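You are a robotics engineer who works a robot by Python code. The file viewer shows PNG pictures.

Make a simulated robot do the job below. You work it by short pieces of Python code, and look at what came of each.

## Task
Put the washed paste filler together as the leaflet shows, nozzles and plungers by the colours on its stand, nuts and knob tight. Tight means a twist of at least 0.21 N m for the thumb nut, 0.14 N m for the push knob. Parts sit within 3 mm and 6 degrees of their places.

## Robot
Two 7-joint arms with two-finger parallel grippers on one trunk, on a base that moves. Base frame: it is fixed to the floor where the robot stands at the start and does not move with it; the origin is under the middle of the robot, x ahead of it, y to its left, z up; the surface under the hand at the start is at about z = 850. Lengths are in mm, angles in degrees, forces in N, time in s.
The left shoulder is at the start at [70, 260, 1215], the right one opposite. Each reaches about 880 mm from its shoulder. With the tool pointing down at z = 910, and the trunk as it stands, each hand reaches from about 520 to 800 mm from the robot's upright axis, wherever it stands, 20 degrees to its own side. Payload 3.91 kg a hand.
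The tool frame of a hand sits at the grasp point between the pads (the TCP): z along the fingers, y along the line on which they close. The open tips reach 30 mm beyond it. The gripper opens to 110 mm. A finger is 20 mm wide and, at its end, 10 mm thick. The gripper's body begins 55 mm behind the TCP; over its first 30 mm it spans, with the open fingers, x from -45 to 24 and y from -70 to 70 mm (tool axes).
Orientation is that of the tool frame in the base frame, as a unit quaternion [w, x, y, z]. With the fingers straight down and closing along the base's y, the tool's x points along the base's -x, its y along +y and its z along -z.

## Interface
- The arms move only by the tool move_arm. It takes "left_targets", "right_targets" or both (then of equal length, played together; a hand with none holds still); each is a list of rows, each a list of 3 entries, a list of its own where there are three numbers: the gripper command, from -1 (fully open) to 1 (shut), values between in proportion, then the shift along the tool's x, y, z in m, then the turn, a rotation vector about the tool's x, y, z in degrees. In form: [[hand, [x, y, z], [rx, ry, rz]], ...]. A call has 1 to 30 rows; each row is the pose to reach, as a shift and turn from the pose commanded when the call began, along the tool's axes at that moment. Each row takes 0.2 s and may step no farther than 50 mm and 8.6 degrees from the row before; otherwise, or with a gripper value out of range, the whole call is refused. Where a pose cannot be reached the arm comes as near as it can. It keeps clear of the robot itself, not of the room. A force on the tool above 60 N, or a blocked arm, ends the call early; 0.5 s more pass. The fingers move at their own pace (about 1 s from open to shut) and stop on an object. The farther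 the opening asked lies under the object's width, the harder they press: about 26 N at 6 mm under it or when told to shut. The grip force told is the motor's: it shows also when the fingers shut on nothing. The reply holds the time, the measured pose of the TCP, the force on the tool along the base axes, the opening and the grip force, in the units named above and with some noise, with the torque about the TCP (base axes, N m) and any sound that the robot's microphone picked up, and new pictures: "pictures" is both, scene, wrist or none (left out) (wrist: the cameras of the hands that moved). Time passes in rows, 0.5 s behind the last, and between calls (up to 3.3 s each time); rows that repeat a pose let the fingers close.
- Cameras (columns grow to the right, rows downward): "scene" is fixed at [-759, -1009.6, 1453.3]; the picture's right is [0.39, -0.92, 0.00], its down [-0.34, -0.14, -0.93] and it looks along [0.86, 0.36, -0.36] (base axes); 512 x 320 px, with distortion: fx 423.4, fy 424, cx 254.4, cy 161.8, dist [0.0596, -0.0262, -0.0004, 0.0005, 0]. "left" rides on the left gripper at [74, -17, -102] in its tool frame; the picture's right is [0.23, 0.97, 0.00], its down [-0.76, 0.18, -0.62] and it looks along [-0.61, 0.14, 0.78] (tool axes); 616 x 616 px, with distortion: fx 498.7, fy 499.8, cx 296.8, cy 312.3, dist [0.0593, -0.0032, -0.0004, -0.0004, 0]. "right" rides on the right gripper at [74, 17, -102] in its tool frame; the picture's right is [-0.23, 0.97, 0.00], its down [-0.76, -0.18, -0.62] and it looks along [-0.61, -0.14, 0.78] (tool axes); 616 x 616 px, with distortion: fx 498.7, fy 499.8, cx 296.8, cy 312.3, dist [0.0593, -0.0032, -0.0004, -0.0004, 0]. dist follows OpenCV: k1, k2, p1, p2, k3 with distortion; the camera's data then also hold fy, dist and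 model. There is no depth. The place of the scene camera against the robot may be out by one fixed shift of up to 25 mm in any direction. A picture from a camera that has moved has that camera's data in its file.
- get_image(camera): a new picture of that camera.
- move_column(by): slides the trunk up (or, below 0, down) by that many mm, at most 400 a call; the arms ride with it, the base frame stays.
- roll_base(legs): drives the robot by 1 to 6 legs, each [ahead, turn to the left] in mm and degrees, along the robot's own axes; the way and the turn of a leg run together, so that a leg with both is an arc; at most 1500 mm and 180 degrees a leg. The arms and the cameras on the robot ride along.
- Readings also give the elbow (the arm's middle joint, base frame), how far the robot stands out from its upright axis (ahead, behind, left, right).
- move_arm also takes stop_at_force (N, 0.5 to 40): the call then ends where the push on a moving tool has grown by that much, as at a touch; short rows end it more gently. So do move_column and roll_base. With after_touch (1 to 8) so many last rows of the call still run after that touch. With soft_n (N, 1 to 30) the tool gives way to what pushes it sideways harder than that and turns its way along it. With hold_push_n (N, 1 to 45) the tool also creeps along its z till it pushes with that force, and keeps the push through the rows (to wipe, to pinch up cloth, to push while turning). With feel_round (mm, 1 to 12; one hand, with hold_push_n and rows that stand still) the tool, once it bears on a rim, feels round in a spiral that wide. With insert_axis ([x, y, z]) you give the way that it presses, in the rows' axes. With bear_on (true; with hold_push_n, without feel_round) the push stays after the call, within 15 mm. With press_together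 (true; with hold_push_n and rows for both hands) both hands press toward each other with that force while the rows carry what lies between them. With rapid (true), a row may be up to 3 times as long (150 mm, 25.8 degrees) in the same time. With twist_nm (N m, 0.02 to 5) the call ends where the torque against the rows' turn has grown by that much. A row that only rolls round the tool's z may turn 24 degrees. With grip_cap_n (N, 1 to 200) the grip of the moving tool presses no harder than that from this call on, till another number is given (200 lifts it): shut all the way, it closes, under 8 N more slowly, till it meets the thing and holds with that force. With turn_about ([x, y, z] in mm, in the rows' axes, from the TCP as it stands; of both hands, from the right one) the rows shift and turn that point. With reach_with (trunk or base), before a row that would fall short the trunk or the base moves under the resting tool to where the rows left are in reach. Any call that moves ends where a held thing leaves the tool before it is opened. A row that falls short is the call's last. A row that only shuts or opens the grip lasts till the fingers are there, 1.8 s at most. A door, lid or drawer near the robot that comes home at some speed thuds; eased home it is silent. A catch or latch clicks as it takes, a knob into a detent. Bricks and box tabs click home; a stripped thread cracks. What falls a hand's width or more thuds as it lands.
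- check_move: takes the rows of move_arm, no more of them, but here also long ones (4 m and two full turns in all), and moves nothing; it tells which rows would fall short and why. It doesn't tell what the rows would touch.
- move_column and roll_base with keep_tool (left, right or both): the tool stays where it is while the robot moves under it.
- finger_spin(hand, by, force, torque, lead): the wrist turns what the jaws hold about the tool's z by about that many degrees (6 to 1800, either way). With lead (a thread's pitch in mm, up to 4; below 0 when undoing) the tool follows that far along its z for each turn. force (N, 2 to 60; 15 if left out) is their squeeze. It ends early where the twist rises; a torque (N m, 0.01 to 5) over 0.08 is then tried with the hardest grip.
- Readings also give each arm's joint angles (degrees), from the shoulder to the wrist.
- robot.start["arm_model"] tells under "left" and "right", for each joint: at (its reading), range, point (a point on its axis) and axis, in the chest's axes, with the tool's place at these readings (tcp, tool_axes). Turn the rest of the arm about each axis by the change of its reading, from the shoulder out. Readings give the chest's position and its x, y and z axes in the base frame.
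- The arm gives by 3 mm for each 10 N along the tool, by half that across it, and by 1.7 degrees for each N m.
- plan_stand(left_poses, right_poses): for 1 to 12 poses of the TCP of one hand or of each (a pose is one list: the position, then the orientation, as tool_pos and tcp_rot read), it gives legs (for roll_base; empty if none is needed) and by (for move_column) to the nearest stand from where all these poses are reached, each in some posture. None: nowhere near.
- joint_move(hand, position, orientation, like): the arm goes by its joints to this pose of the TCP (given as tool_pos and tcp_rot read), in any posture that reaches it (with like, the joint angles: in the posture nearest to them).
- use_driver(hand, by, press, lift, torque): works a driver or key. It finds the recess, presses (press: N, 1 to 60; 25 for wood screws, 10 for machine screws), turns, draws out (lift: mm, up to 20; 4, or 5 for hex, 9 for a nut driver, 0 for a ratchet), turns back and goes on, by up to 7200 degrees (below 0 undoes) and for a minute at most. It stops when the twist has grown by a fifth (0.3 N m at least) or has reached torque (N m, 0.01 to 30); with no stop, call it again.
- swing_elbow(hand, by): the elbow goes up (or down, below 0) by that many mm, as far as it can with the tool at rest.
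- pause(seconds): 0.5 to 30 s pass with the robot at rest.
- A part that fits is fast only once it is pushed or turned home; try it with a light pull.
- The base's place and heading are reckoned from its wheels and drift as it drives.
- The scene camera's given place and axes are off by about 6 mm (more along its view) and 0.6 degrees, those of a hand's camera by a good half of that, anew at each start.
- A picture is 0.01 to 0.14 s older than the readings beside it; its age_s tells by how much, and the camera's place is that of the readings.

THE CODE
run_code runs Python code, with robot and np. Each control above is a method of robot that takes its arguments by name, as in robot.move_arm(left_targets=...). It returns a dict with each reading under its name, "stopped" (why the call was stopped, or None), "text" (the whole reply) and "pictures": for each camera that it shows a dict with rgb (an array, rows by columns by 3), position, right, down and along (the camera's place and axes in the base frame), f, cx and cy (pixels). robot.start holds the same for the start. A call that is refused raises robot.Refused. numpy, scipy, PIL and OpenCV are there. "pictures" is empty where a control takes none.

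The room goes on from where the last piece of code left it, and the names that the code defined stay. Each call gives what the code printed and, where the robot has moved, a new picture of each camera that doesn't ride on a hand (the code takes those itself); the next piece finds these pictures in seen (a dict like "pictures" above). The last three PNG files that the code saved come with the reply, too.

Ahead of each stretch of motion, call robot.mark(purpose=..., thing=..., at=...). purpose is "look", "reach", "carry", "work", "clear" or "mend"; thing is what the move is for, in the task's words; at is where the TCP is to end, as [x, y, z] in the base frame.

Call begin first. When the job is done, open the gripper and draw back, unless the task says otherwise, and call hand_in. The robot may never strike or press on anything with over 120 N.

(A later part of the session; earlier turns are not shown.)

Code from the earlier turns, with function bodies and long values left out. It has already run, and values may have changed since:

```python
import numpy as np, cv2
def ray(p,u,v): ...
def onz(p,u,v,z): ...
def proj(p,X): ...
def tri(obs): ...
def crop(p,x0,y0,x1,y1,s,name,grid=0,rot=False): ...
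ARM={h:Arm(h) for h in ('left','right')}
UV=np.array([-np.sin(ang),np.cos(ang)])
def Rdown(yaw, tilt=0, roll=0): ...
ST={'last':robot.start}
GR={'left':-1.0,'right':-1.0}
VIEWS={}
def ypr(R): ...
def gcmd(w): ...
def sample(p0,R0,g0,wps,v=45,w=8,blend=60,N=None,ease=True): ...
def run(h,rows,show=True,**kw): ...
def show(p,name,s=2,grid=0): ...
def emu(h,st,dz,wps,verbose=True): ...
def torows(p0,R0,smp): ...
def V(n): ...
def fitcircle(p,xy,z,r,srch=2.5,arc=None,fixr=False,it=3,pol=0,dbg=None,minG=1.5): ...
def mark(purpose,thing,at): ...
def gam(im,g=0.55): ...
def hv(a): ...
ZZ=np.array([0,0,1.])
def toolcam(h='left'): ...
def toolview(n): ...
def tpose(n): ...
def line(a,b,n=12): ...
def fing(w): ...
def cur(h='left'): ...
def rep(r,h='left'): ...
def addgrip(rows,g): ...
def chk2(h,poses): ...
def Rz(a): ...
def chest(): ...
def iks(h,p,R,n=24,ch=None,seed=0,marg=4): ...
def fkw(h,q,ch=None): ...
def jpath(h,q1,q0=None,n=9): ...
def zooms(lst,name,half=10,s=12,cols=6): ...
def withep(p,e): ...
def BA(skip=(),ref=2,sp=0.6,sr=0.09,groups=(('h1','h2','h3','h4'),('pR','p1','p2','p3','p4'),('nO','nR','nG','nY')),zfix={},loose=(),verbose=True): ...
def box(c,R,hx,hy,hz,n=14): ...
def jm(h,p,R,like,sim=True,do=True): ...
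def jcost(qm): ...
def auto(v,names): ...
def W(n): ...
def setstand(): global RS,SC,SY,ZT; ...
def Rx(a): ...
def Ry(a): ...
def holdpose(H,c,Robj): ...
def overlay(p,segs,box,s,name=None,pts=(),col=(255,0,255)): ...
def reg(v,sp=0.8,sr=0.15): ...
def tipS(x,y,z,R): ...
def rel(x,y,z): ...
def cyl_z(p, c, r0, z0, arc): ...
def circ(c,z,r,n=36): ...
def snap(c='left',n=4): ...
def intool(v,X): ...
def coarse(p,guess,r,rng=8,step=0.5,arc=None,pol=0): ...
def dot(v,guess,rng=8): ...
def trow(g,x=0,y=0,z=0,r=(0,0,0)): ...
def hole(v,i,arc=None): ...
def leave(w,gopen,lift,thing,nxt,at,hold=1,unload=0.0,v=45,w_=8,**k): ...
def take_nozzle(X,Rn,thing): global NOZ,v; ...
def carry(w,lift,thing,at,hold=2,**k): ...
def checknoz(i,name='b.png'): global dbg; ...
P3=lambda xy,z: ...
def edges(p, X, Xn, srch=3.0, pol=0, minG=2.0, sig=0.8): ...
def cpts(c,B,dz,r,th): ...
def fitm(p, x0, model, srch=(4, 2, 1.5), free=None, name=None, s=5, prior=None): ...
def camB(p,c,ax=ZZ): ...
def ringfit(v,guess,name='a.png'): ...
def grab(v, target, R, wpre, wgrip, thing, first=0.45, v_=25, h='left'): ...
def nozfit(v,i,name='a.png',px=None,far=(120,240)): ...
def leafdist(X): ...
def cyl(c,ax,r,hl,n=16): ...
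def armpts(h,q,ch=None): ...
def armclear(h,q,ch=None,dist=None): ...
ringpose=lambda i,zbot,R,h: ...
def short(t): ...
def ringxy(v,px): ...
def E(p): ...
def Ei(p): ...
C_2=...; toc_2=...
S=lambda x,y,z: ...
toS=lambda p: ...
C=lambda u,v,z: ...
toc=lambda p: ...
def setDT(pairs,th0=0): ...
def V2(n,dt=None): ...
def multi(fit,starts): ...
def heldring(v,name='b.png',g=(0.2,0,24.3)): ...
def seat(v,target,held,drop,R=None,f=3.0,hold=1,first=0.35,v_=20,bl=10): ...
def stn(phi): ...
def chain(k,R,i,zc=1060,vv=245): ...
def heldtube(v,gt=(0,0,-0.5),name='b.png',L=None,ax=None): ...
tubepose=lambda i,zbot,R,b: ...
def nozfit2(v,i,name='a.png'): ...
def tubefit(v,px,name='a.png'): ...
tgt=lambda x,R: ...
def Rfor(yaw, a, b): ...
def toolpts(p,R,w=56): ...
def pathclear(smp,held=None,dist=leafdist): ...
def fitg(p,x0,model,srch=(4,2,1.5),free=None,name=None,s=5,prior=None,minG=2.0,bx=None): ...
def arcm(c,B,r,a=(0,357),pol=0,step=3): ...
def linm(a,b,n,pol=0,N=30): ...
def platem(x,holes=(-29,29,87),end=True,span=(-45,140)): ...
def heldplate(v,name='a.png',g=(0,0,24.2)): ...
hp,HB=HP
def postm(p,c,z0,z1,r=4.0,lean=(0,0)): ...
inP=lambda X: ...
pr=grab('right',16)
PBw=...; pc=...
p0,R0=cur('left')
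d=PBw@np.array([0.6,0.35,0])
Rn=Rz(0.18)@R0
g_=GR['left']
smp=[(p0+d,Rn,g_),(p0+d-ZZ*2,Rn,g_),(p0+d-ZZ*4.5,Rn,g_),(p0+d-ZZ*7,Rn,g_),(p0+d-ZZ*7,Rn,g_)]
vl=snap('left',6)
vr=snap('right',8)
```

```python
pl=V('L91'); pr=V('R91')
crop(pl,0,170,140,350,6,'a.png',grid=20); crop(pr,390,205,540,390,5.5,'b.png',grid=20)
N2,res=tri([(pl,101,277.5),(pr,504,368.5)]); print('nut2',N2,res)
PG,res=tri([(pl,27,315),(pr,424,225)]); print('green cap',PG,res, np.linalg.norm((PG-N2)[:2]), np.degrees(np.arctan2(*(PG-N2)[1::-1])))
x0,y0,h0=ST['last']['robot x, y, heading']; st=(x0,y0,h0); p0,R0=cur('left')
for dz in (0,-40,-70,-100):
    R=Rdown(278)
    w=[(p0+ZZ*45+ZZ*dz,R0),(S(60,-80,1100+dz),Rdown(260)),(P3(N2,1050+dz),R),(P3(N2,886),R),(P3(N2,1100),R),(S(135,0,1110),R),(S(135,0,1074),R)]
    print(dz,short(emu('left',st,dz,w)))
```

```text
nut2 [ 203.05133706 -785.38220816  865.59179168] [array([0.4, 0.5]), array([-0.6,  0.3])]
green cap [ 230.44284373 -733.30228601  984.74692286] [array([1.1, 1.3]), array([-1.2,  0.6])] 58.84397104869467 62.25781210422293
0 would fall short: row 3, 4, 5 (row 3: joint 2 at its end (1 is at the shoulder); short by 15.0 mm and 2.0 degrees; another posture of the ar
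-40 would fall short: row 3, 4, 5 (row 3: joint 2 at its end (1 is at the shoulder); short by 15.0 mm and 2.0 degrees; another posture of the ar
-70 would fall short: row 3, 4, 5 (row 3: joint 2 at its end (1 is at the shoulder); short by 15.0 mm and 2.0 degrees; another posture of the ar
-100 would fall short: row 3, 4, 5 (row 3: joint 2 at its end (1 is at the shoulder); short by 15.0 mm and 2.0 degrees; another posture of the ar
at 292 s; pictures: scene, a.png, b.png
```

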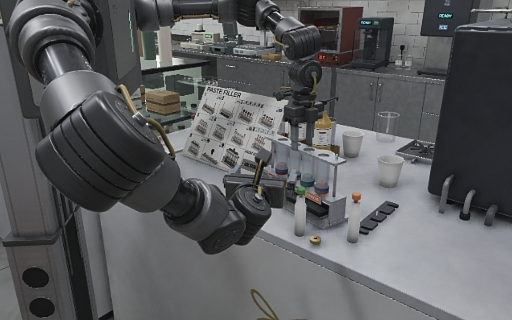

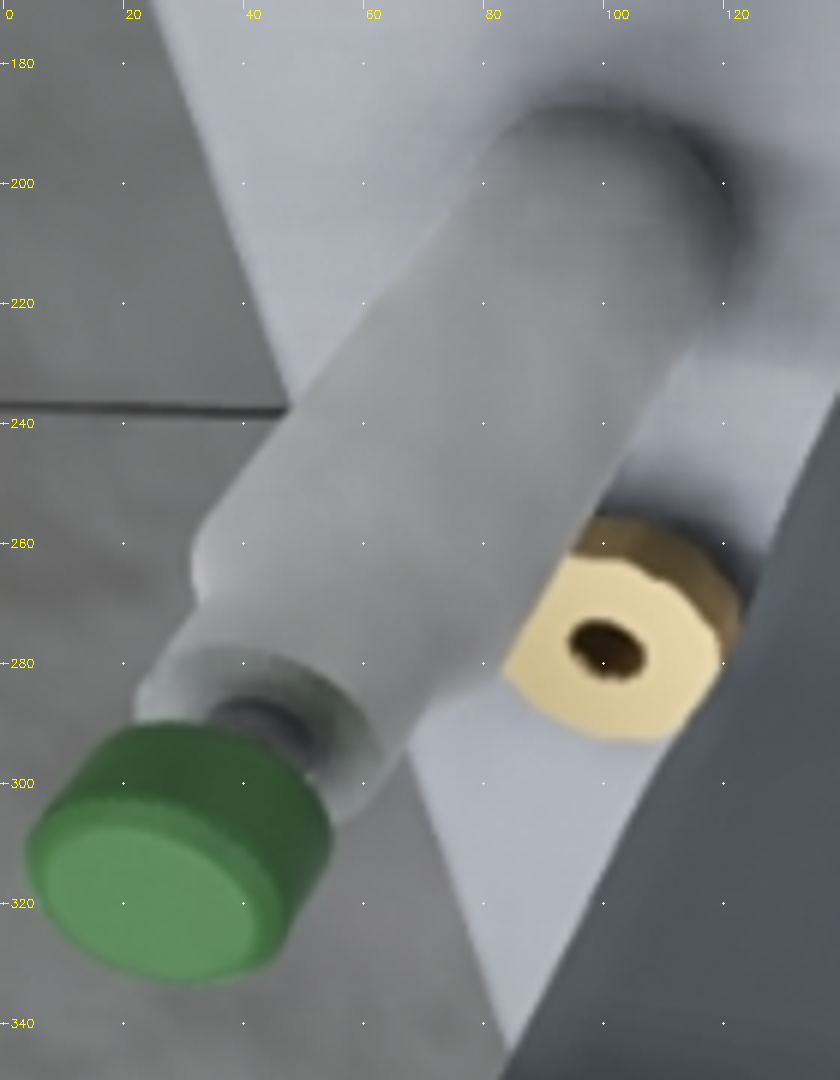

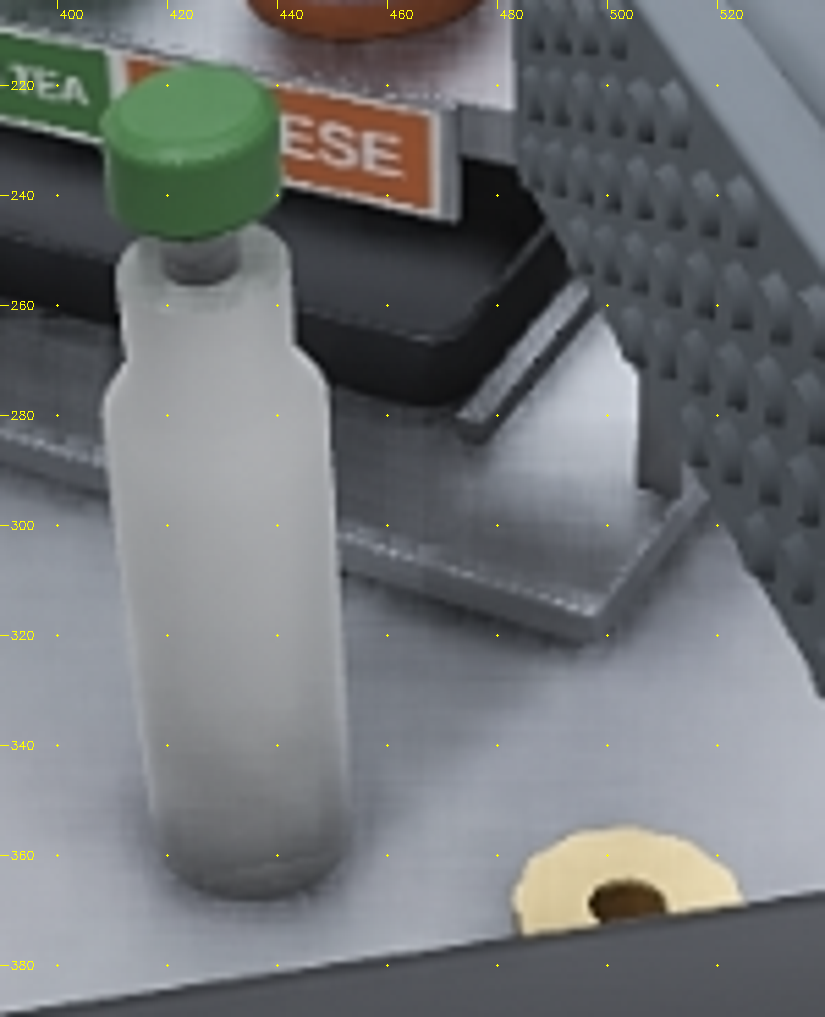

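```python
N1=E(np.array([741,92,865.]))
out=[]
for n in VIEWS:
    if n[0]!='L' or VIEWS[n]['epoch']<2: continue
    q=W(n); c=(N1-np.array(q['position']))@np.array(q['along'])
    if c>0:
        u=proj(q,N1)[0]
        if 0<u[0]<616 and 0<u[1]<400: out.append((n,u.round().tolist(),np.round(q['position']).tolist()))
print(out)
show(VIEWS['L0'],'a.png',1.5,grid=50)
segs=[line(C_2(398,0,853),C_2(398,700,853),60),line(C_2(398,0,1000),C_2(398,700,1000),60)]
overlay(W('L0'),segs,(0,0,616,450),1.6,'a.png',pts=[N1])
overlay(W('S36')|dict(rgb=VIEWS['S36']['rgb']),segs,(80,60,260,200),5,'b.png',pts=[N1])
overlay(W('R17'),segs,(0,60,200,320),3.5,'c.png',pts=[N1])
```

```text
[]
at 292 s; pictures: a.png, b.png, c.png
```

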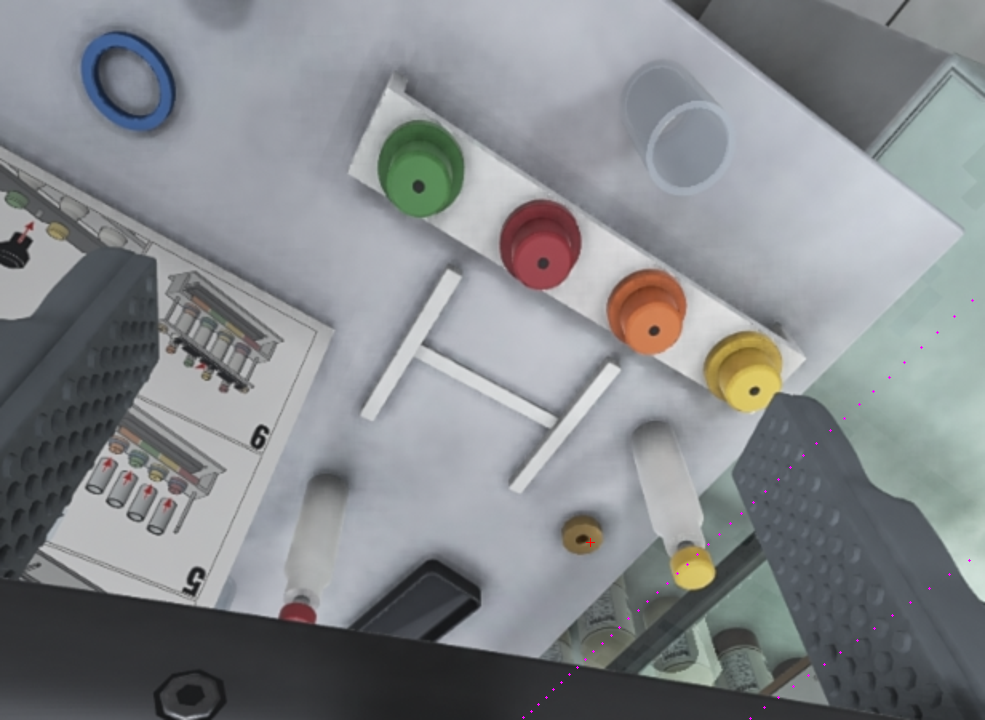

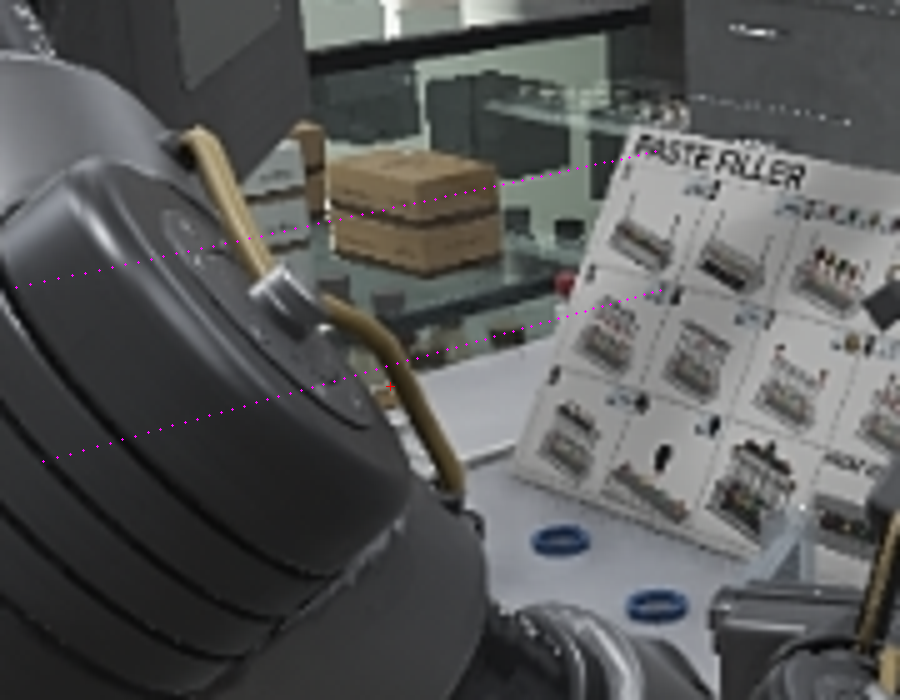

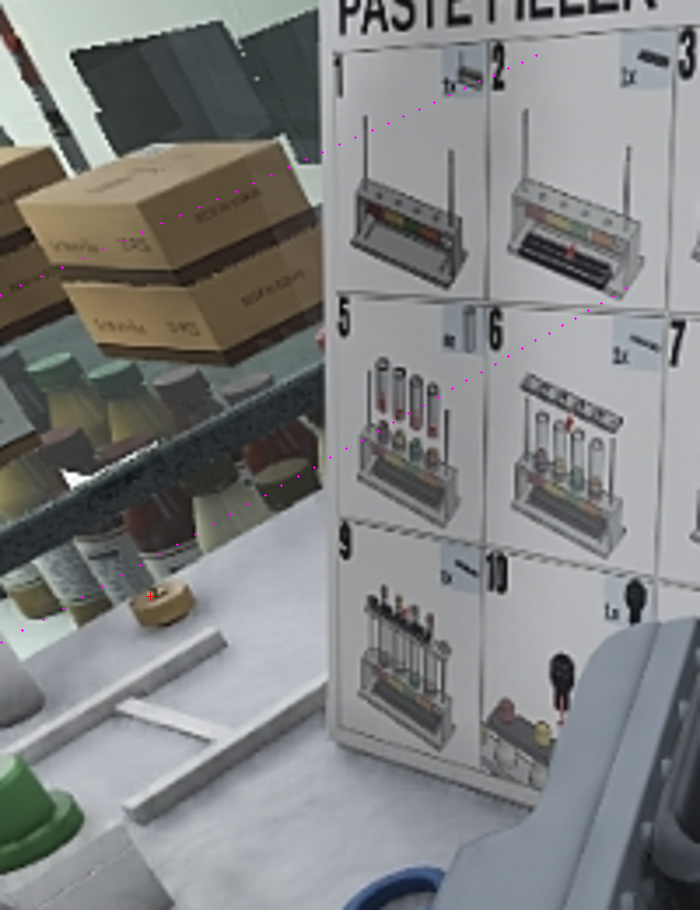

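```python
crop(VIEWS['R17'],0,0,150,240,4,'a.png',grid=20); crop(VIEWS['R3'],440,200,616,400,4.5,'b.png',grid=20); crop(VIEWS['R73'],0,0,100,200,4.5,'c.png',grid=20)
def uz(obs):
    # a line along v: each (view,pixel) ray, seen along v, gives a line in (u,z)
    A=[];b=[]
    for p,u,v in obs:
        o,d=ray(p,u,v); o2=np.array([o[:2]@UV,o[2]]); d2=np.array([d[:2]@UV,d[2]]); n=np.array([-d2[1],d2[0]])/np.linalg.norm(d2); A.append(n); b.append(n@o2)
    s=np.linalg.lstsq(np.array(A),np.array(b),rcond=None)[0]; return s.round(1),(np.array(A)@s-b).round(1)
print('shelf edge',uz([(W('R17'),2,216),(W('R17'),88,170),(W('L0'),395,410),(W('L0'),470,338)]))
```

```text
shelf edge (array([390.3, 895.5]), array([ 0.4, -0.4, -2. ,  2. ]))
at 292 s; pictures: a.png, b.png, c.png
```

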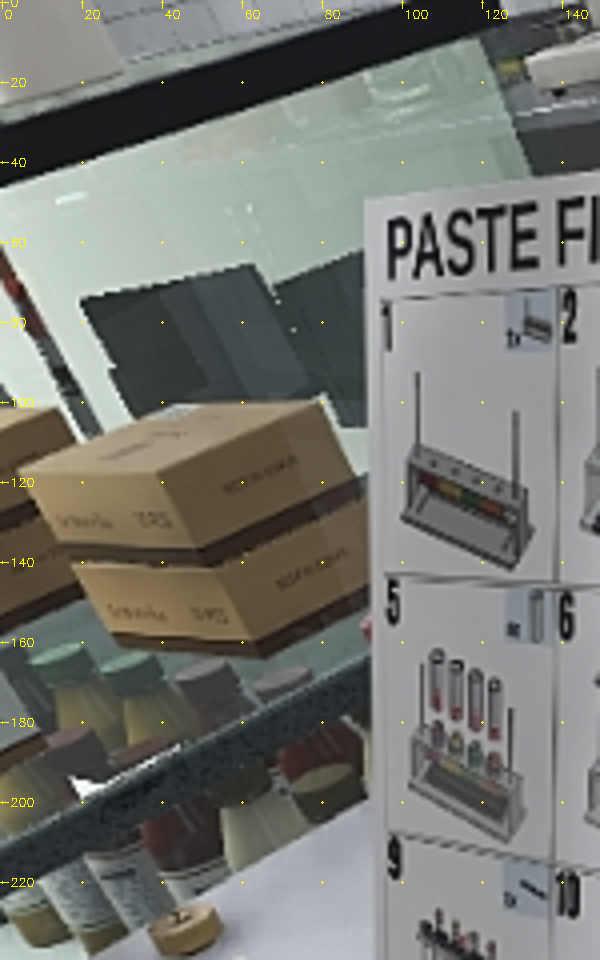

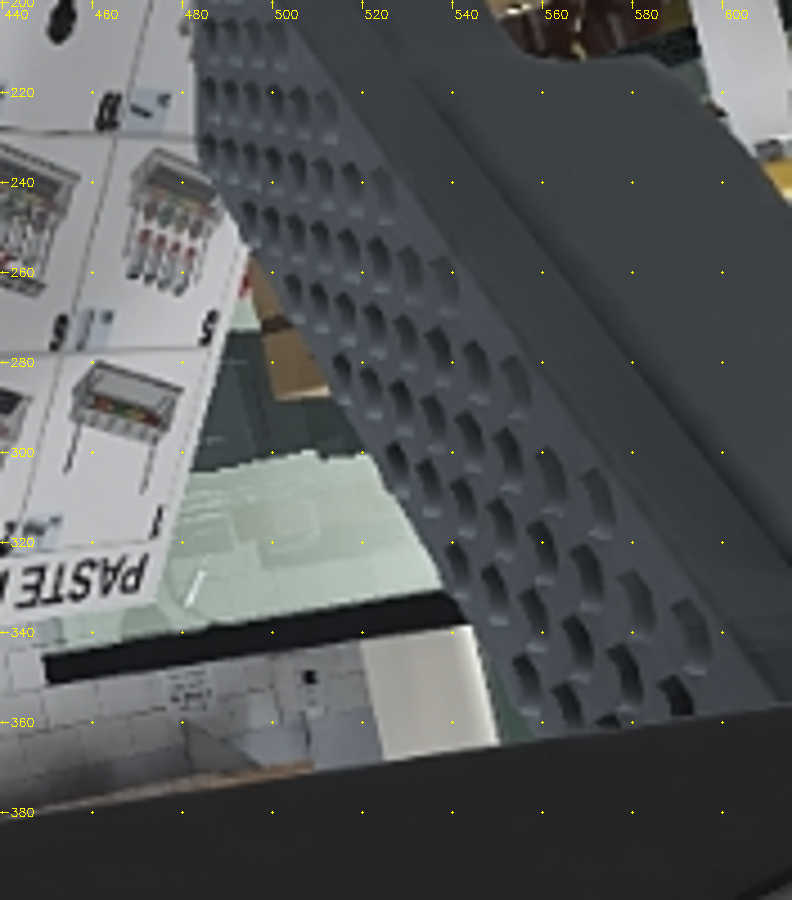

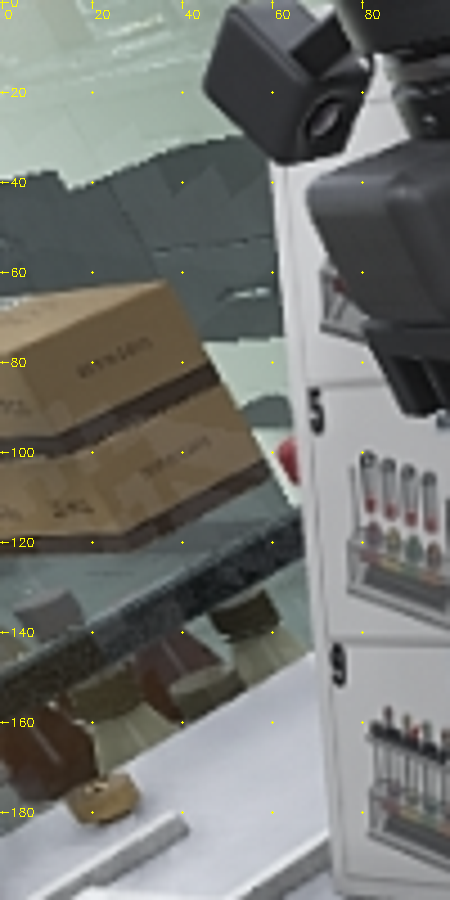

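```python
print([ (n,np.round(W(n)['position']).tolist()) for n in VIEWS if VIEWS[n]['epoch']<2 or n in('L2','R2','S8')])
crop(VIEWS['S0'],40,40,240,240,5,'a.png',grid=20); crop(VIEWS['S1'],40,40,240,240,5,'b.png',grid=20); crop(VIEWS['L0'],420,0,616,200,5,'c.png',grid=20)
```

```text
[('S0', [-745.0, -1021.0, 1453.0]), ('L0', [383.0, -79.0, 1302.0]), ('R0', [300.0, -411.0, 1301.0]), ('L1', [-60.0, -611.0, 1302.0]), ('R1', [-392.0, -537.0, 1301.0]), ('S1', [-759.0, -1010.0, 1453.0]), ('L2', [111.0, -603.0, 1302.0]), ('R2', [-220.0, -679.0, 1301.0]), ('S8', [-759.0, -1010.0, 1453.0])]
at 292 s; pictures: a.png, b.png, c.png
```

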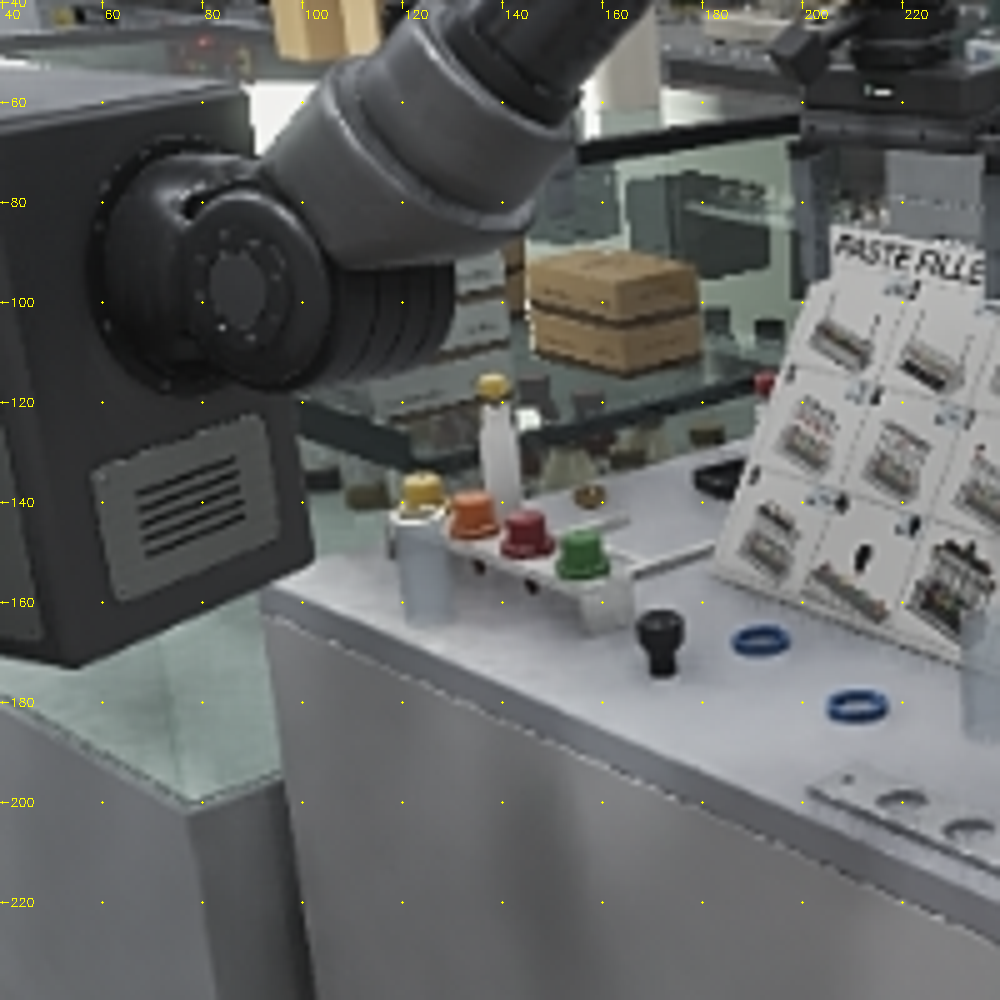

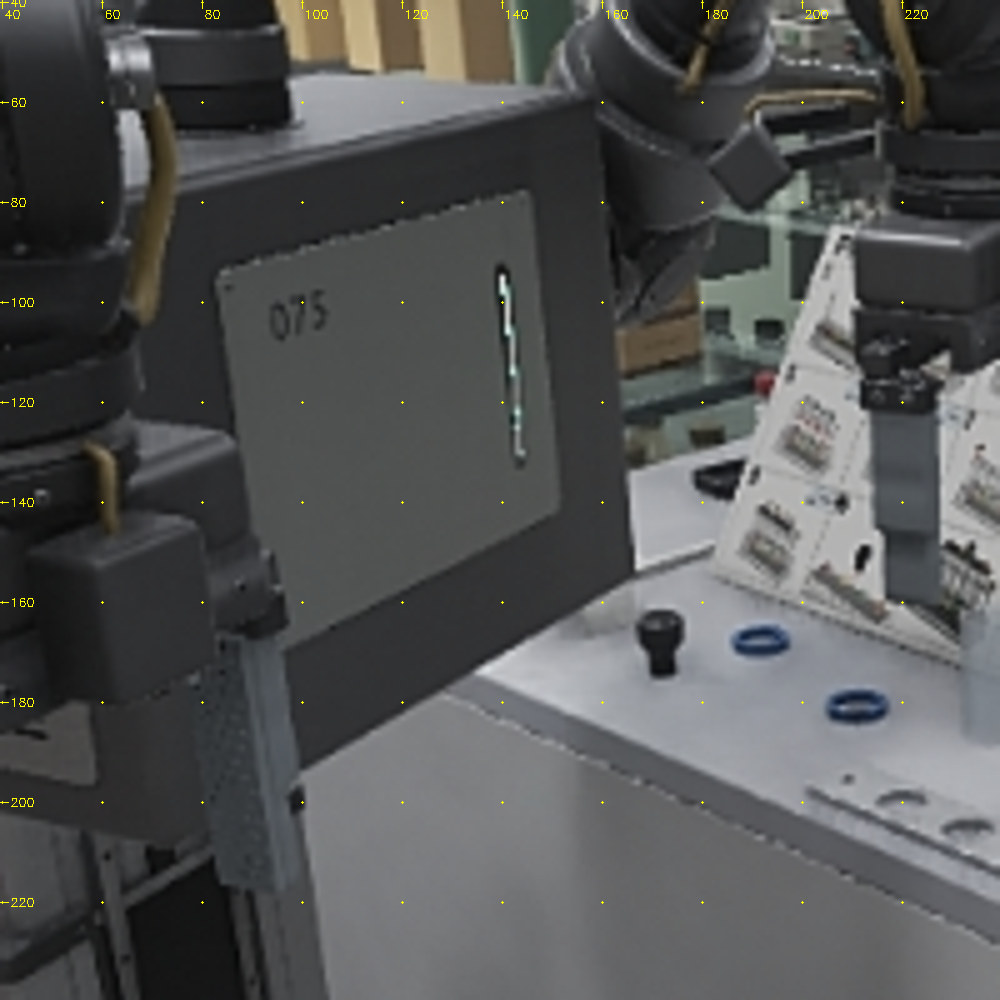

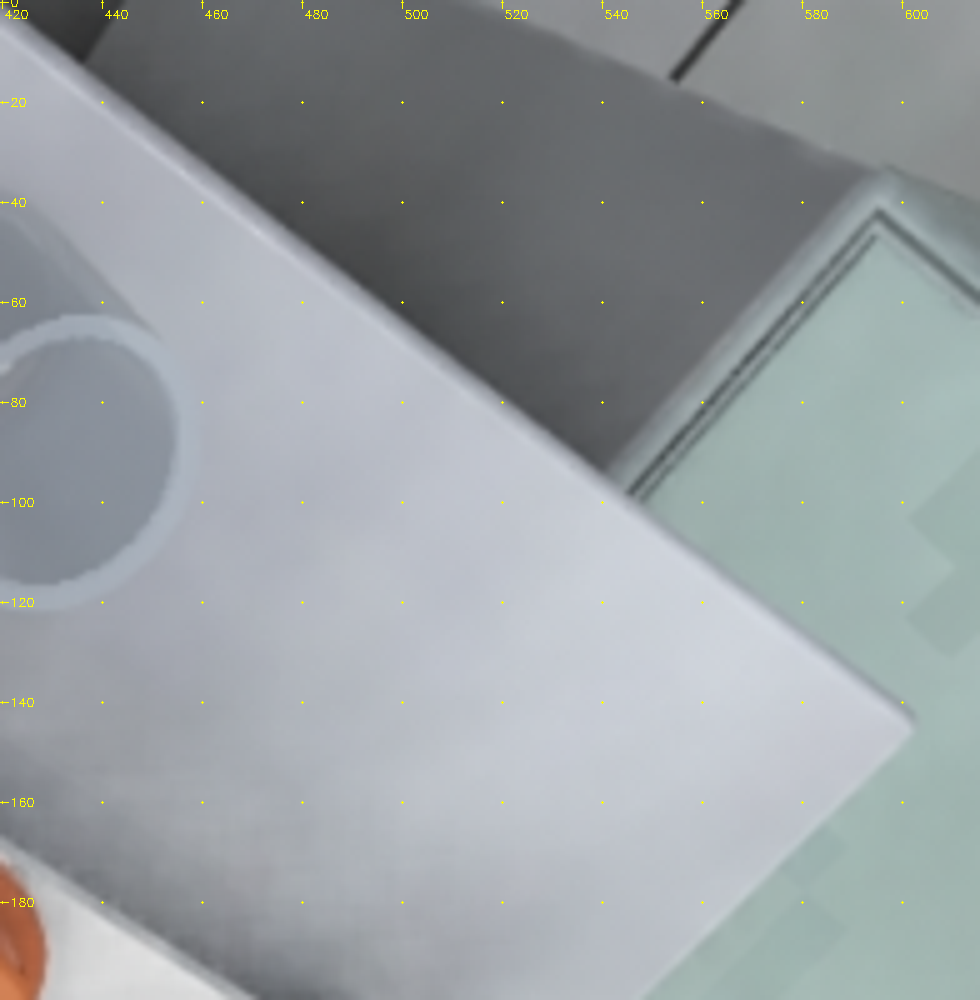

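```python
sS=W('S36')
for nm,ob in dict(casecorner=[(W('L0'),595.5,34.5),(sS,77.8,201)],counter=[(W('L0'),602,144),(sS,91.8,158)],nut=[(W('L0'),363.5,336.5),(sS,157.5,137.5),(W('R17'),44,228)],capY=[(W('L0'),433.5,356.5),(sS,138,115)],capR=[(W('L0'),186,386),(sS,193.5,114.8)],knob=[(sS,171.5,163),(V('R73'),42,234)]).items():
    X,res=tri(ob); print(nm,X.round(1),toc_2(X).round(1),res)
```

```text
casecorner [416.9 273.7 660.2] [387.5 -77.1] [array([ 4. , -1.3]), array([0.9, 0.2])]
counter [485.8 238.1 831.6] [374.5  -0.6] [array([ 0.8, -0.2]), array([0.1, 0. ])]
nut [738.   88.5 866.2] [308.7 285.1] [array([1.5, 0.4]), array([ 0.8, -0.6]), array([-0.5,  2. ])]
capY [643.7 107.7 988.3] [298.3 189.5] [array([ 3.2, -1.2]), array([ 0.7, -0.1])]
capR [737.4 -98.5 986.7] [130.4 341.4] [array([-1.1,  1.1]), array([-0.2,  0.2])]
knob [ 475.7 -152.8  873.3] [ -1.  108.6] [array([0. , 0.1]), array([-0.1, -0.1])]
at 292 s; pictures: none, as the robot has not moved
```

```python
N1=E(np.array([738,88.5,865.])); Rn1=Rdown(45); g46=gcmd(46); p0,R0=cur('left')
out=[(S(-110,-80,1092),Rdown(262),g46),(C(-200,215,1070),Rdown(295),g46),(C(-60,245,1055),Rdown(330),g46),(C(130,255,1050),Rdown(15),g46),(P3(N1,1040),Rn1,g46,35),(P3(N1,932),Rn1,g46)]
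Rpo=Rdown(285)
back=[(P3(N1,1045),Rn1,None,35),(C(130,255,1050),Rdown(15)),(C(-60,245,1060),Rdown(335)),(C(-220,222,1090),Rdown(300)),(S(-135,0,1120),Rpo,None,15),(S(-135,0,1098),Rpo)]
t=chk2('left',[(p0+ZZ*42,R0)]+[o[:2] for o in out]+[(P3(N1,886),Rn1)]+[o[:2] for o in back]+[(S(-135,0,1074),Rpo)]); print(t)
print(pathclear(sample(p0+ZZ*42,R0,g46,out,v=25,w=5)).min(),pathclear(sample(P3(N1,886),Rn1,g46,back,v=25,w=5)).min())
casedist=lambda X: 385-toc(X)[0]
print('case',pathclear(sample(p0+ZZ*42,R0,g46,out+[(P3(N1,886),Rn1,g46)],v=25,w=5),dist=casedist).min())
PY=E(np.array([643.7,107.7,988.])); pyd=lambda X: np.hypot(max(0,np.linalg.norm((X-PY)[:2])-15),max(0,X[2]-988))
print('yellow',pathclear(sample(p0+ZZ*42,R0,g46,out+[(P3(N1,886),Rn1,g46)],v=10,w=3),dist=pyd).min())
for m_,q in [s for s in iks('left',P3(N1,886),Rn1,n=40) if s[1][0]>20 and s[1][2]<-40][::4]: print(q.round(),armclear('left',q,dist=casedist)[0])
```

```text
every row is in reach
49.0 50.0
case 24.0
yellow 17.0
[  29.   85. -128.   61.    9.   24. -156.] {'upper': 201, 'elbow': 120, 'col1': 117, 'mid': 108, 'col2': 63, 'j5': 35, 'j6': 13, 'fl': 32}
[ 144.  122. -141.   41.  -69.  -15.  126.] {'upper': 173, 'elbow': 90, 'col1': 79, 'mid': 70, 'col2': 25, 'j5': -4, 'j6': 17, 'fl': 32}
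at 292 s; pictures: scene
```

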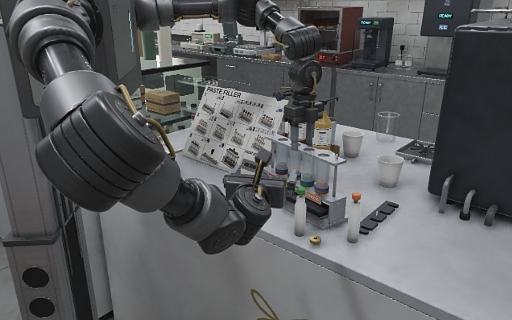

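```python
def family(h,p,R,q0,ch=None,step=4,n=60):
    c,A=ch or chest(); arm=ARM[h]; pp=A.T@(np.array(p,float)-c); RR=A.T@R; q,e=arm.ik(pp,RR,q0); out=[]
    for sg in (1,-1):
        qq=q.copy(); prev=None; lst=[]
        for i in range(n):
            P,Rr,Ps,As=arm.fk(qq,True); J=np.r_[np.cross(As,P-Ps).T,200*As.T]; nv=np.linalg.svd(J)[2][-1]
            nv=nv*(sg*np.sign(nv[2]) if prev is None else np.sign(nv@prev)); prev=nv
            q2,e=arm.ik(pp,RR,qq+nv*step*2,marg=1)
            if e>1 or np.linalg.norm(q2-qq)<0.5: break
            qq=q2; lst.append(qq)
        out=lst[::-1]+[q] if sg==1 else out+lst
    return out
for z in (886,):
    for q in family('left',P3(N1,z),Rn1,[70,110,-110,65,-40,10,170-360*0])[::2]:
        cl,Ps=armclear('left',q,dist=casedist); print(q.round(),'elbow',toc(Ps[3]).round(),Ps[3][2].round(),list(cl.values()))
```

```text
[ 30.  56. 133.  39.  73. -27. -86.] elbow [100. 201.] 1221.0 [264, 227, 180, 146, 79, 35, 14, 32]
[ 26.  53. 124.  37.  74. -37. -79.] elbow [ 96. 195.] 1208.0 [268, 226, 185, 153, 88, 45, 13, 32]
[ 23.  51. 115.  37.  74. -47. -73.] elbow [ 92. 187.] 1193.0 [271, 222, 191, 161, 97, 57, 13, 32]
[ 19.  48. 106.  38.  74. -58. -66.] elbow [ 88. 177.] 1178.0 [274, 220, 196, 168, 106, 69, 13, 32]
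[ 16.  45.  98.  40.  71. -68. -59.] elbow [ 84. 165.] 1162.0 [277, 219, 201, 175, 115, 82, 15, 32]
[ 12.  42.  91.  43.  67. -77. -50.] elbow [ 82. 149.] 1145.0 [279, 220, 204, 180, 122, 95, 19, 32]
[  8.  39.  86.  47.  60. -83. -40.] elbow [ 81. 131.] 1129.0 [280, 221, 206, 184, 126, 104, 25, 32]
[  5.  37.  84.  52.  51. -88. -30.] elbow [ 80. 113.] 1116.0 [281, 222, 207, 185, 128, 110, 33, 32]
[  3.  34.  84.  56.  41. -90. -19.] elbow [79. 99.] 1106.0 [282, 222, 207, 185, 128, 111, 28, 32]
[  2.  33.  86.  58.  29. -92.  -9.] elbow [79. 88.] 1099.0 [282, 223, 207, 183, 125, 107, 22, 32]
[  1.  32.  88.  60.  17. -92.   1.] elbow [80. 79.] 1095.0 [281, 222, 205, 180, 120, 101, 17, 32]
[ -0.  31.  90.  61.   5. -93.  12.] elbow [82. 73.] 1093.0 [280, 220, 202, 175, 114, 93, 14, 32]
[ -1.  31.  92.  61.  -7. -93.  22.] elbow [85. 70.] 1093.0 [276, 217, 197, 169, 106, 84, 13, 32]
[ -2.  32.  95.  60. -19. -92.  32.] elbow [91. 68.] 1096.0 [272, 211, 190, 160, 96, 73, 14, 32]
[ -3.  33.  97.  58. -31. -91.  42.] elbow [100.  67.] 1100.0 [265, 203, 181, 150, 85, 61, 17, 32]
[ -5.  35.  98.  55. -42. -90.  52.] elbow [112.  66.] 1107.0 [255, 192, 169, 137, 72, 48, 22, 32]
[ -7.  37.  98.  51. -52. -87.  63.] elbow [127.  66.] 1117.0 [244, 176, 154, 122, 57, 34, 28, 32]
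[-10.  39.  96.  47. -61. -83.  74.] elbow [144.  66.] 1131.0 [230, 158, 137, 107, 43, 18, 21, 32]
[-14.  42.  91.  42. -68. -76.  83.] elbow [162.  66.] 1147.0 [216, 140, 121, 92, 29, 4, 17, 32]
[-18.  45.  84.  39. -72. -67.  92.] elbow [178.  68.] 1164.0 [204, 124, 106, 80, 19, -8, 14, 32]
[-22.  47.  76.  37. -74. -57.  99.] elbow [190.  71.] 1180.0 [195, 111, 96, 72, 14, -18, 13, 32]
[-25.  50.  67.  37. -74. -46. 106.] elbow [200.  74.] 1195.0 [188, 102, 89, 68, 12, -22, 13, 32]
[-29.  53.  57.  37. -74. -36. 112.] elbow [208.  78.] 1209.0 [182, 95, 84, 67, 14, -21, 13, 32]
[-32.  55.  48.  39. -72. -25. 119.] elbow [214.  82.] 1223.0 [177, 92, 81, 67, 18, -14, 15, 32]
[-36.  58.  39.  41. -70. -15. 125.] elbow [220.  86.] 1237.0 [173, 90, 79, 70, 25, -5, 17, 32]
[-40.  61.  31.  44. -65.  -6. 132.] elbow [225.  91.] 1252.0 [170, 91, 79, 74, 33, 9, 21, 32]
[-44.  64.  23.  47. -60.   2. 140.] elbow [229.  97.] 1269.0 [167, 95, 79, 78, 41, 23, 26, 32]
[-48.  67.  15.  51. -53.   9. 148.] elbow [231. 105.] 1286.0 [166, 94, 81, 83, 49, 34, 31, 32]
[-52.  71.   8.  54. -45.  14. 156.] elbow [231. 115.] 1302.0 [166, 87, 84, 88, 56, 38, 32, 32]
[-55.  74.   1.  57. -36.  19. 165.] elbow [227. 127.] 1317.0 [168, 84, 88, 92, 61, 40, 26, 32]
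[  51.   92. -124.   67.  -28.   24.  169.] elbow [194. 181.] 1380.0 [192, 108, 122, 127, 97, 73, 44, 51]
at 292 s; pictures: none, as the robot has not moved
```

```python
for R_,nm in ((Rn1,'tilt0'),):
    for q in family('left',P3(N1,886),R_,[100,115,-125,55,-55,0,135],step=3)[::2]:
        cl,Ps=armclear('left',q,dist=casedist); print(q.round(),'elbow',toc(Ps[3]).round(),Ps[3][2].round(),list(cl.values()))
for n in VIEWS:
    if n[0]=='L' and VIEWS[n]['epoch']>=2:
        s=VIEWS[n]['state']; P=np.array(s['left_tool_pos']); 
        if toc_2(P)[0]>200: print(n,toc_2(P).round(),P[2],s['left_joint angles'])
```

```text
[169. 140. -85.  45. -63. -81.  76.] elbow [149.  66.] 1135.0 [226, 153, 133, 102, 39, 14, 20, 32]
[167. 139. -88.  43. -67. -77.  82.] elbow [159.  66.] 1144.0 [219, 143, 123, 94, 31, 6, 17, 32]
[164. 136. -93.  40. -70. -71.  88.] elbow [172.  67.] 1157.0 [209, 130, 112, 85, 23, -4, 15, 32]
[161. 134. -99.  38. -73. -63.  94.] elbow [182.  69.] 1169.0 [201, 120, 103, 77, 17, -12, 14, 32]
[ 158.  132. -105.   37.  -74.  -56.  100.] elbow [191.  71.] 1181.0 [194, 110, 95, 72, 13, -18, 13, 32]
[ 155.  130. -112.   37.  -74.  -48.  105.] elbow [199.  74.] 1193.0 [189, 103, 90, 68, 12, -21, 13, 32]
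[ 153.  128. -119.   37.  -74.  -40.  109.] elbow [205.  77.] 1203.0 [184, 98, 86, 67, 12, -22, 13, 32]
[ 150.  126. -126.   38.  -74.  -32.  114.] elbow [210.  80.] 1214.0 [181, 94, 83, 67, 15, -19, 14, 32]
[ 147.  125. -132.   39.  -72.  -25.  119.] elbow [215.  82.] 1224.0 [177, 91, 81, 68, 18, -14, 15, 32]
[ 145.  123. -139.   41.  -70.  -17.  124.] elbow [219.  85.] 1235.0 [174, 90, 79, 69, 23, -7, 17, 32]
[ 142.  120. -146.   43.  -67.  -10.  129.] elbow [223.  89.] 1246.0 [171, 90, 79, 72, 29, 3, 19, 32]
L5 [244. 451.] 1121.2 [-23.7, 103.8, -37.5, 48.7, -36.5, 54.1, 30.1]
L6 [215. 446.] 950.9 [21.8, 86.8, -76.5, 56.2, -27.0, 20.3, 109.6]
L7 [213. 458.] 888.1 [25.0, 72.7, -79.2, 33.0, -28.6, 28.2, 102.9]
L8 [212. 458.] 887.8 [25.0, 72.7, -79.2, 33.0, -28.6, 28.2, 102.9]
L9 [259. 463.] 942.8 [1.2, 84.7, -74.2, 48.7, 5.6, 23.8, 119.6]
L10 [259. 472.] 886.0 [8.1, 69.2, -74.5, 22.9, 1.3, 35.1, 112.6]
L11 [259. 472.] 886.4 [8.2, 69.2, -74.5, 22.9, 1.2, 35.2, 112.5]
L12 [267. 442.] 976.6 [-10.1, 92.1, -72.9, 58.6, 15.8, 20.2, 126.7]
L37 [292. 114.] 989.1 [81.6, 133.6, -129.2, 101.1, -44.5, -1.9, -38.1]
L38 [289. 112.] 936.6 [90.2, 131.4, -140.1, 95.7, -40.0, -4.6, -40.4]
L39 [291. 112.] 935.1 [90.4, 131.1, -140.4, 95.3, -40.1, -4.6, -40.3]
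L47 [226. 113.] 994.7 [79.2, 132.4, -127.4, 110.1, -43.5, 0.6, 9.4]
L48 [225. 115.] 934.9 [90.2, 129.3, -140.4, 102.2, -39.8, -1.7, 5.8]
L49 [225. 112.] 935.7 [90.0, 129.7, -140.5, 102.4, -39.6, -1.7, 5.5]
at 292 s; pictures: none, as the robot has not moved
```

```python
HN=C(272,280,1025)
out=[(S(-110,-80,1092),Rdown(262),g46),(C(-200,215,1070),Rdown(295),g46),(C(-60,245,1055),Rdown(330),g46),(C(130,258,1045),Rdown(15),g46),(HN,Rn1,g46)]
t=chk2('left',[(p0+ZZ*42,R0)]+[o[:2] for o in out]+[(P3(N1,980),Rn1),(P3(N1,886),Rn1)]+[o[:2] for o in back]+[(S(-135,0,1074),Rpo)]); print(t)
if 'every row' in t:
    r=leave(out,gcmd(60),44,'clamp plate','thumb nut',P3(N1,886),hold=1,v=48,w_=8.4)
    if r:
        vl=snap('left',6); vr=snap('right',6); print(vl,vr); show(VIEWS[vl],'a.png',1.5,grid=50); crop(VIEWS[vr],220,0,560,240,3,'b.png')
        q=np.array(r['left_joint angles']); print(armclear('left',q,dist=casedist)[0],r['left_elbow'])
        c,A=chest()
        for P in (P3(N1,980),P3(N1,930),P3(N1,886)):
            q,e=ARM['left'].ik(A.T@(P-c),A.T@Rn1,q); print(q.round(),round(e,1),list(armclear('left',q,dist=casedist)[0].values()))
```

```text
every row is in reach
t=297.6 stop=None left p=[ 720.7   57.2 1024.4] ytr=[44.94, 0.15, 0.14] F=[-0.3, 0.1, 0.6] T=[-0.04, 0.02, -0.01] w=45.6 g=0.1 q=[90.7, 116.2, -114.4, 81.7, -66.6, 2.9, 163.0] chest z=1396.9
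L96 R96
{'upper': 140, 'elbow': 50, 'col1': 66, 'mid': 85, 'col2': 72, 'j5': 61, 'j6': 63, 'fl': 68} [515.0, 123.8, 1381.7]
[  96.  112. -129.   69.  -58.    9.  157.] 0.0 [145, 57, 62, 72, 47, 34, 31, 32]
[ 123.  117. -140.   57.  -66.   -2.  143.] 0.1 [153, 74, 65, 67, 35, 20, 28, 32]
[ 144.  123. -137.   42.  -71.  -19.  124.] 0.1 [172, 87, 78, 67, 21, -9, 17, 32]
at 298 s; pictures: scene, a.png, b.png
```

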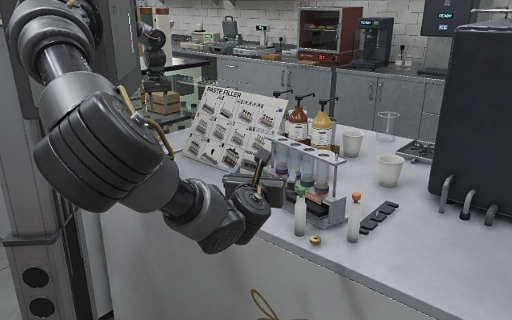

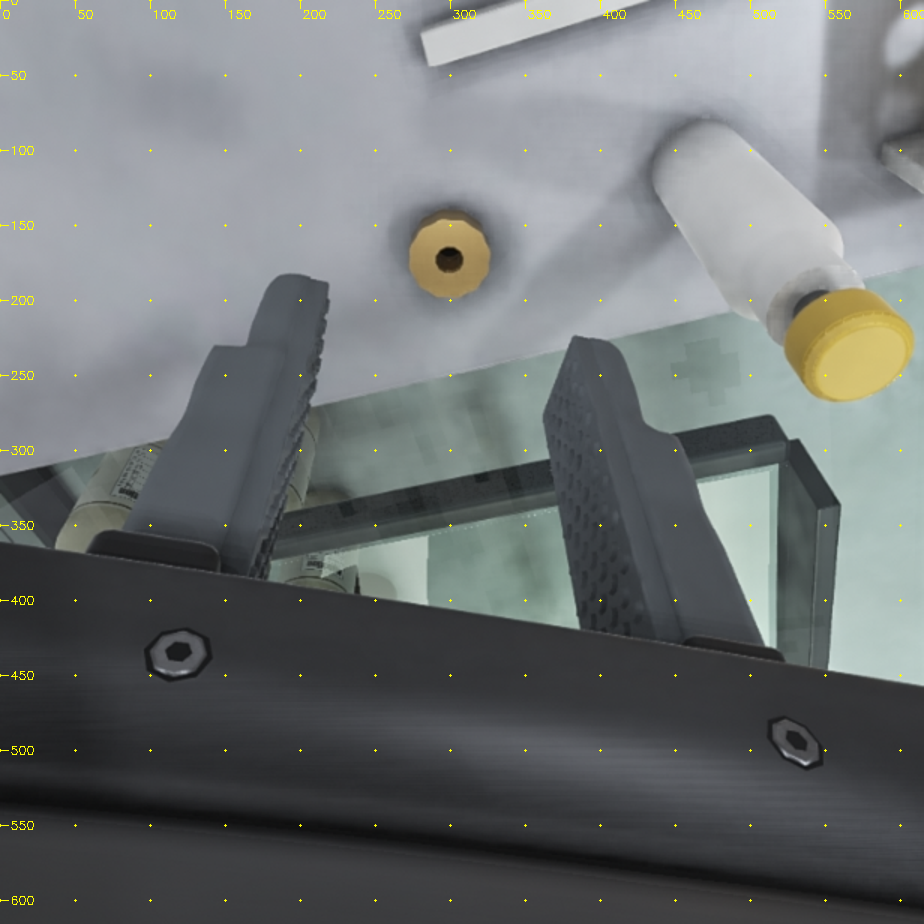

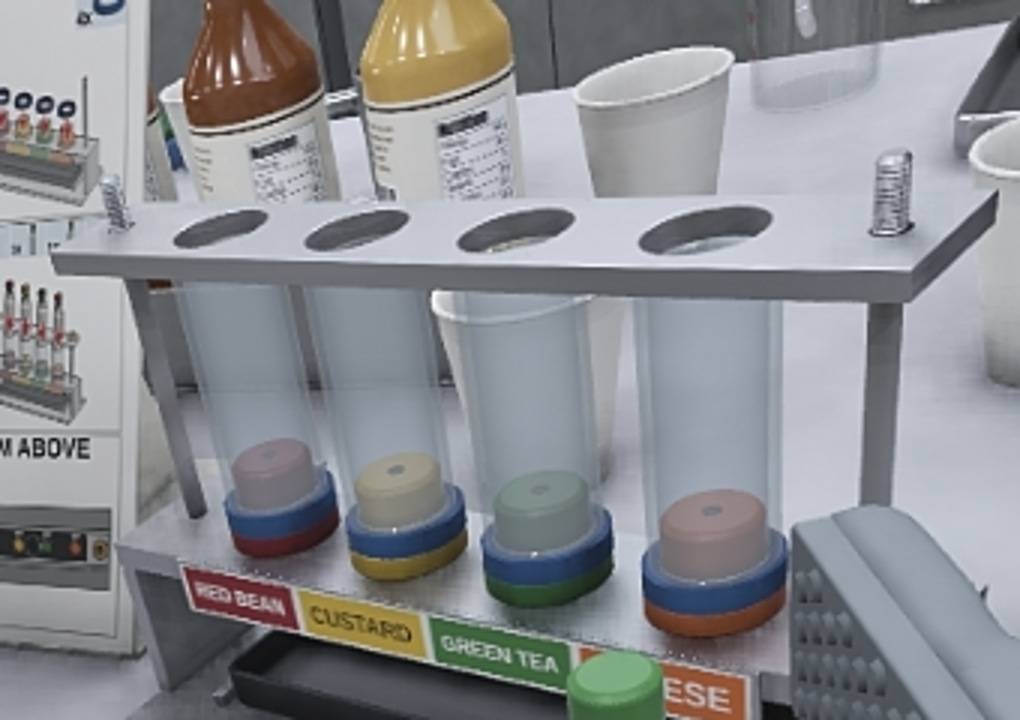

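```python
p=V('L96'); crop(p,260,130,340,210,11,'a.png',grid=10)
X,res=tri([(p,299.6,172.7),(W('L0'),363.5,336.5)]); print(X,res)
o=fitcircle(p,onz(p,299.6,172.7,864.5),864.5,4.6,srch=1.2); print(o['c'],o['r'],o['inl'])
o2=fitcircle(p,o['c'],864.5,14,srch=1.5); print(o2['c'],o2['r'],o2['inl'])
d=o2['pts'][:,:2]-o['c'][:2]; ang=np.degrees(np.arctan2(d[:,1],d[:,0])); rr=np.linalg.norm(d,axis=1)
for n in (8,10,12,14,16): z_=((rr-rr.mean())*np.exp(1j*n*np.radians(ang))).mean(); print(n,round(abs(z_),3),round(np.degrees(np.angle(z_))/n,1))
g=onz(p,568,240,986); oc=fitcircle(p,g,986,9.5,srch=1.5); print('yellow cap',oc['c'],oc['r'],oc['inl'])
print('shelf corner',tri([(p,515,277),(W('L0'),473,331)]))
```

```text
[737.63584057  87.36020447 866.75922319] [array([-0.9, -1.5]), array([0.7, 0.3])]
[738.45728689  89.18372416 864.5       ] 4.924105982912178 1.0
[738.42531098  89.14543748 864.5       ] 14.685596347265308 1.0
8 0.007 14.5
10 0.012 -4.7
12 0.122 9.6
14 0.006 -11.9
16 0.009 -3.6
yellow cap [650.80075628 108.6438591  986.        ] 10.473425675522057 0.9111111111111111
shelf corner (array([664.04909263, 173.32491372, 916.05321761]), [array([-0.4, -1.5]), array([0.6, 0.5])])
at 298 s; pictures: a.png
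```

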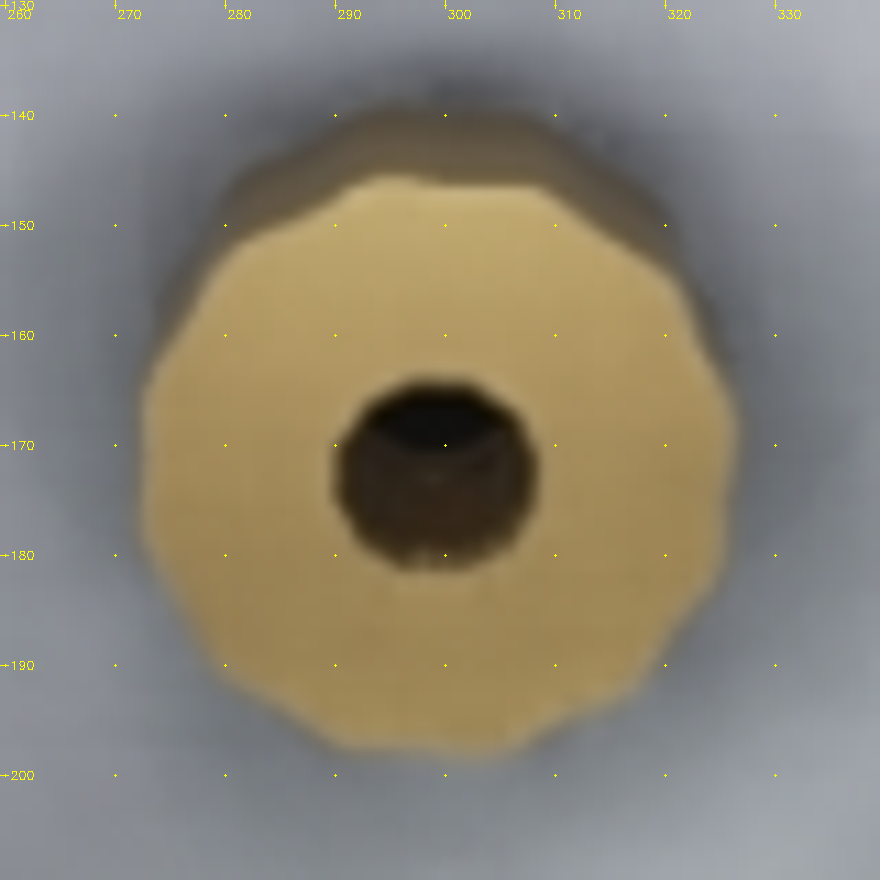

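```python
crop(VIEWS['L96'],340,230,580,400,4,'a.png',grid=20); crop(VIEWS['L0'],340,290,520,440,5.5,'b.png',grid=20)
p=V('L96')
for px in ((10,314),(250,265),(600,182)):
    X=onz(p,*px,851); print('counter end',toc(X).round(1))
```

```text
counter end [363.9 507.1]
counter end [366.  334.5]
counter end [363.  123.7]
at 298 s; pictures: a.png, b.png
```

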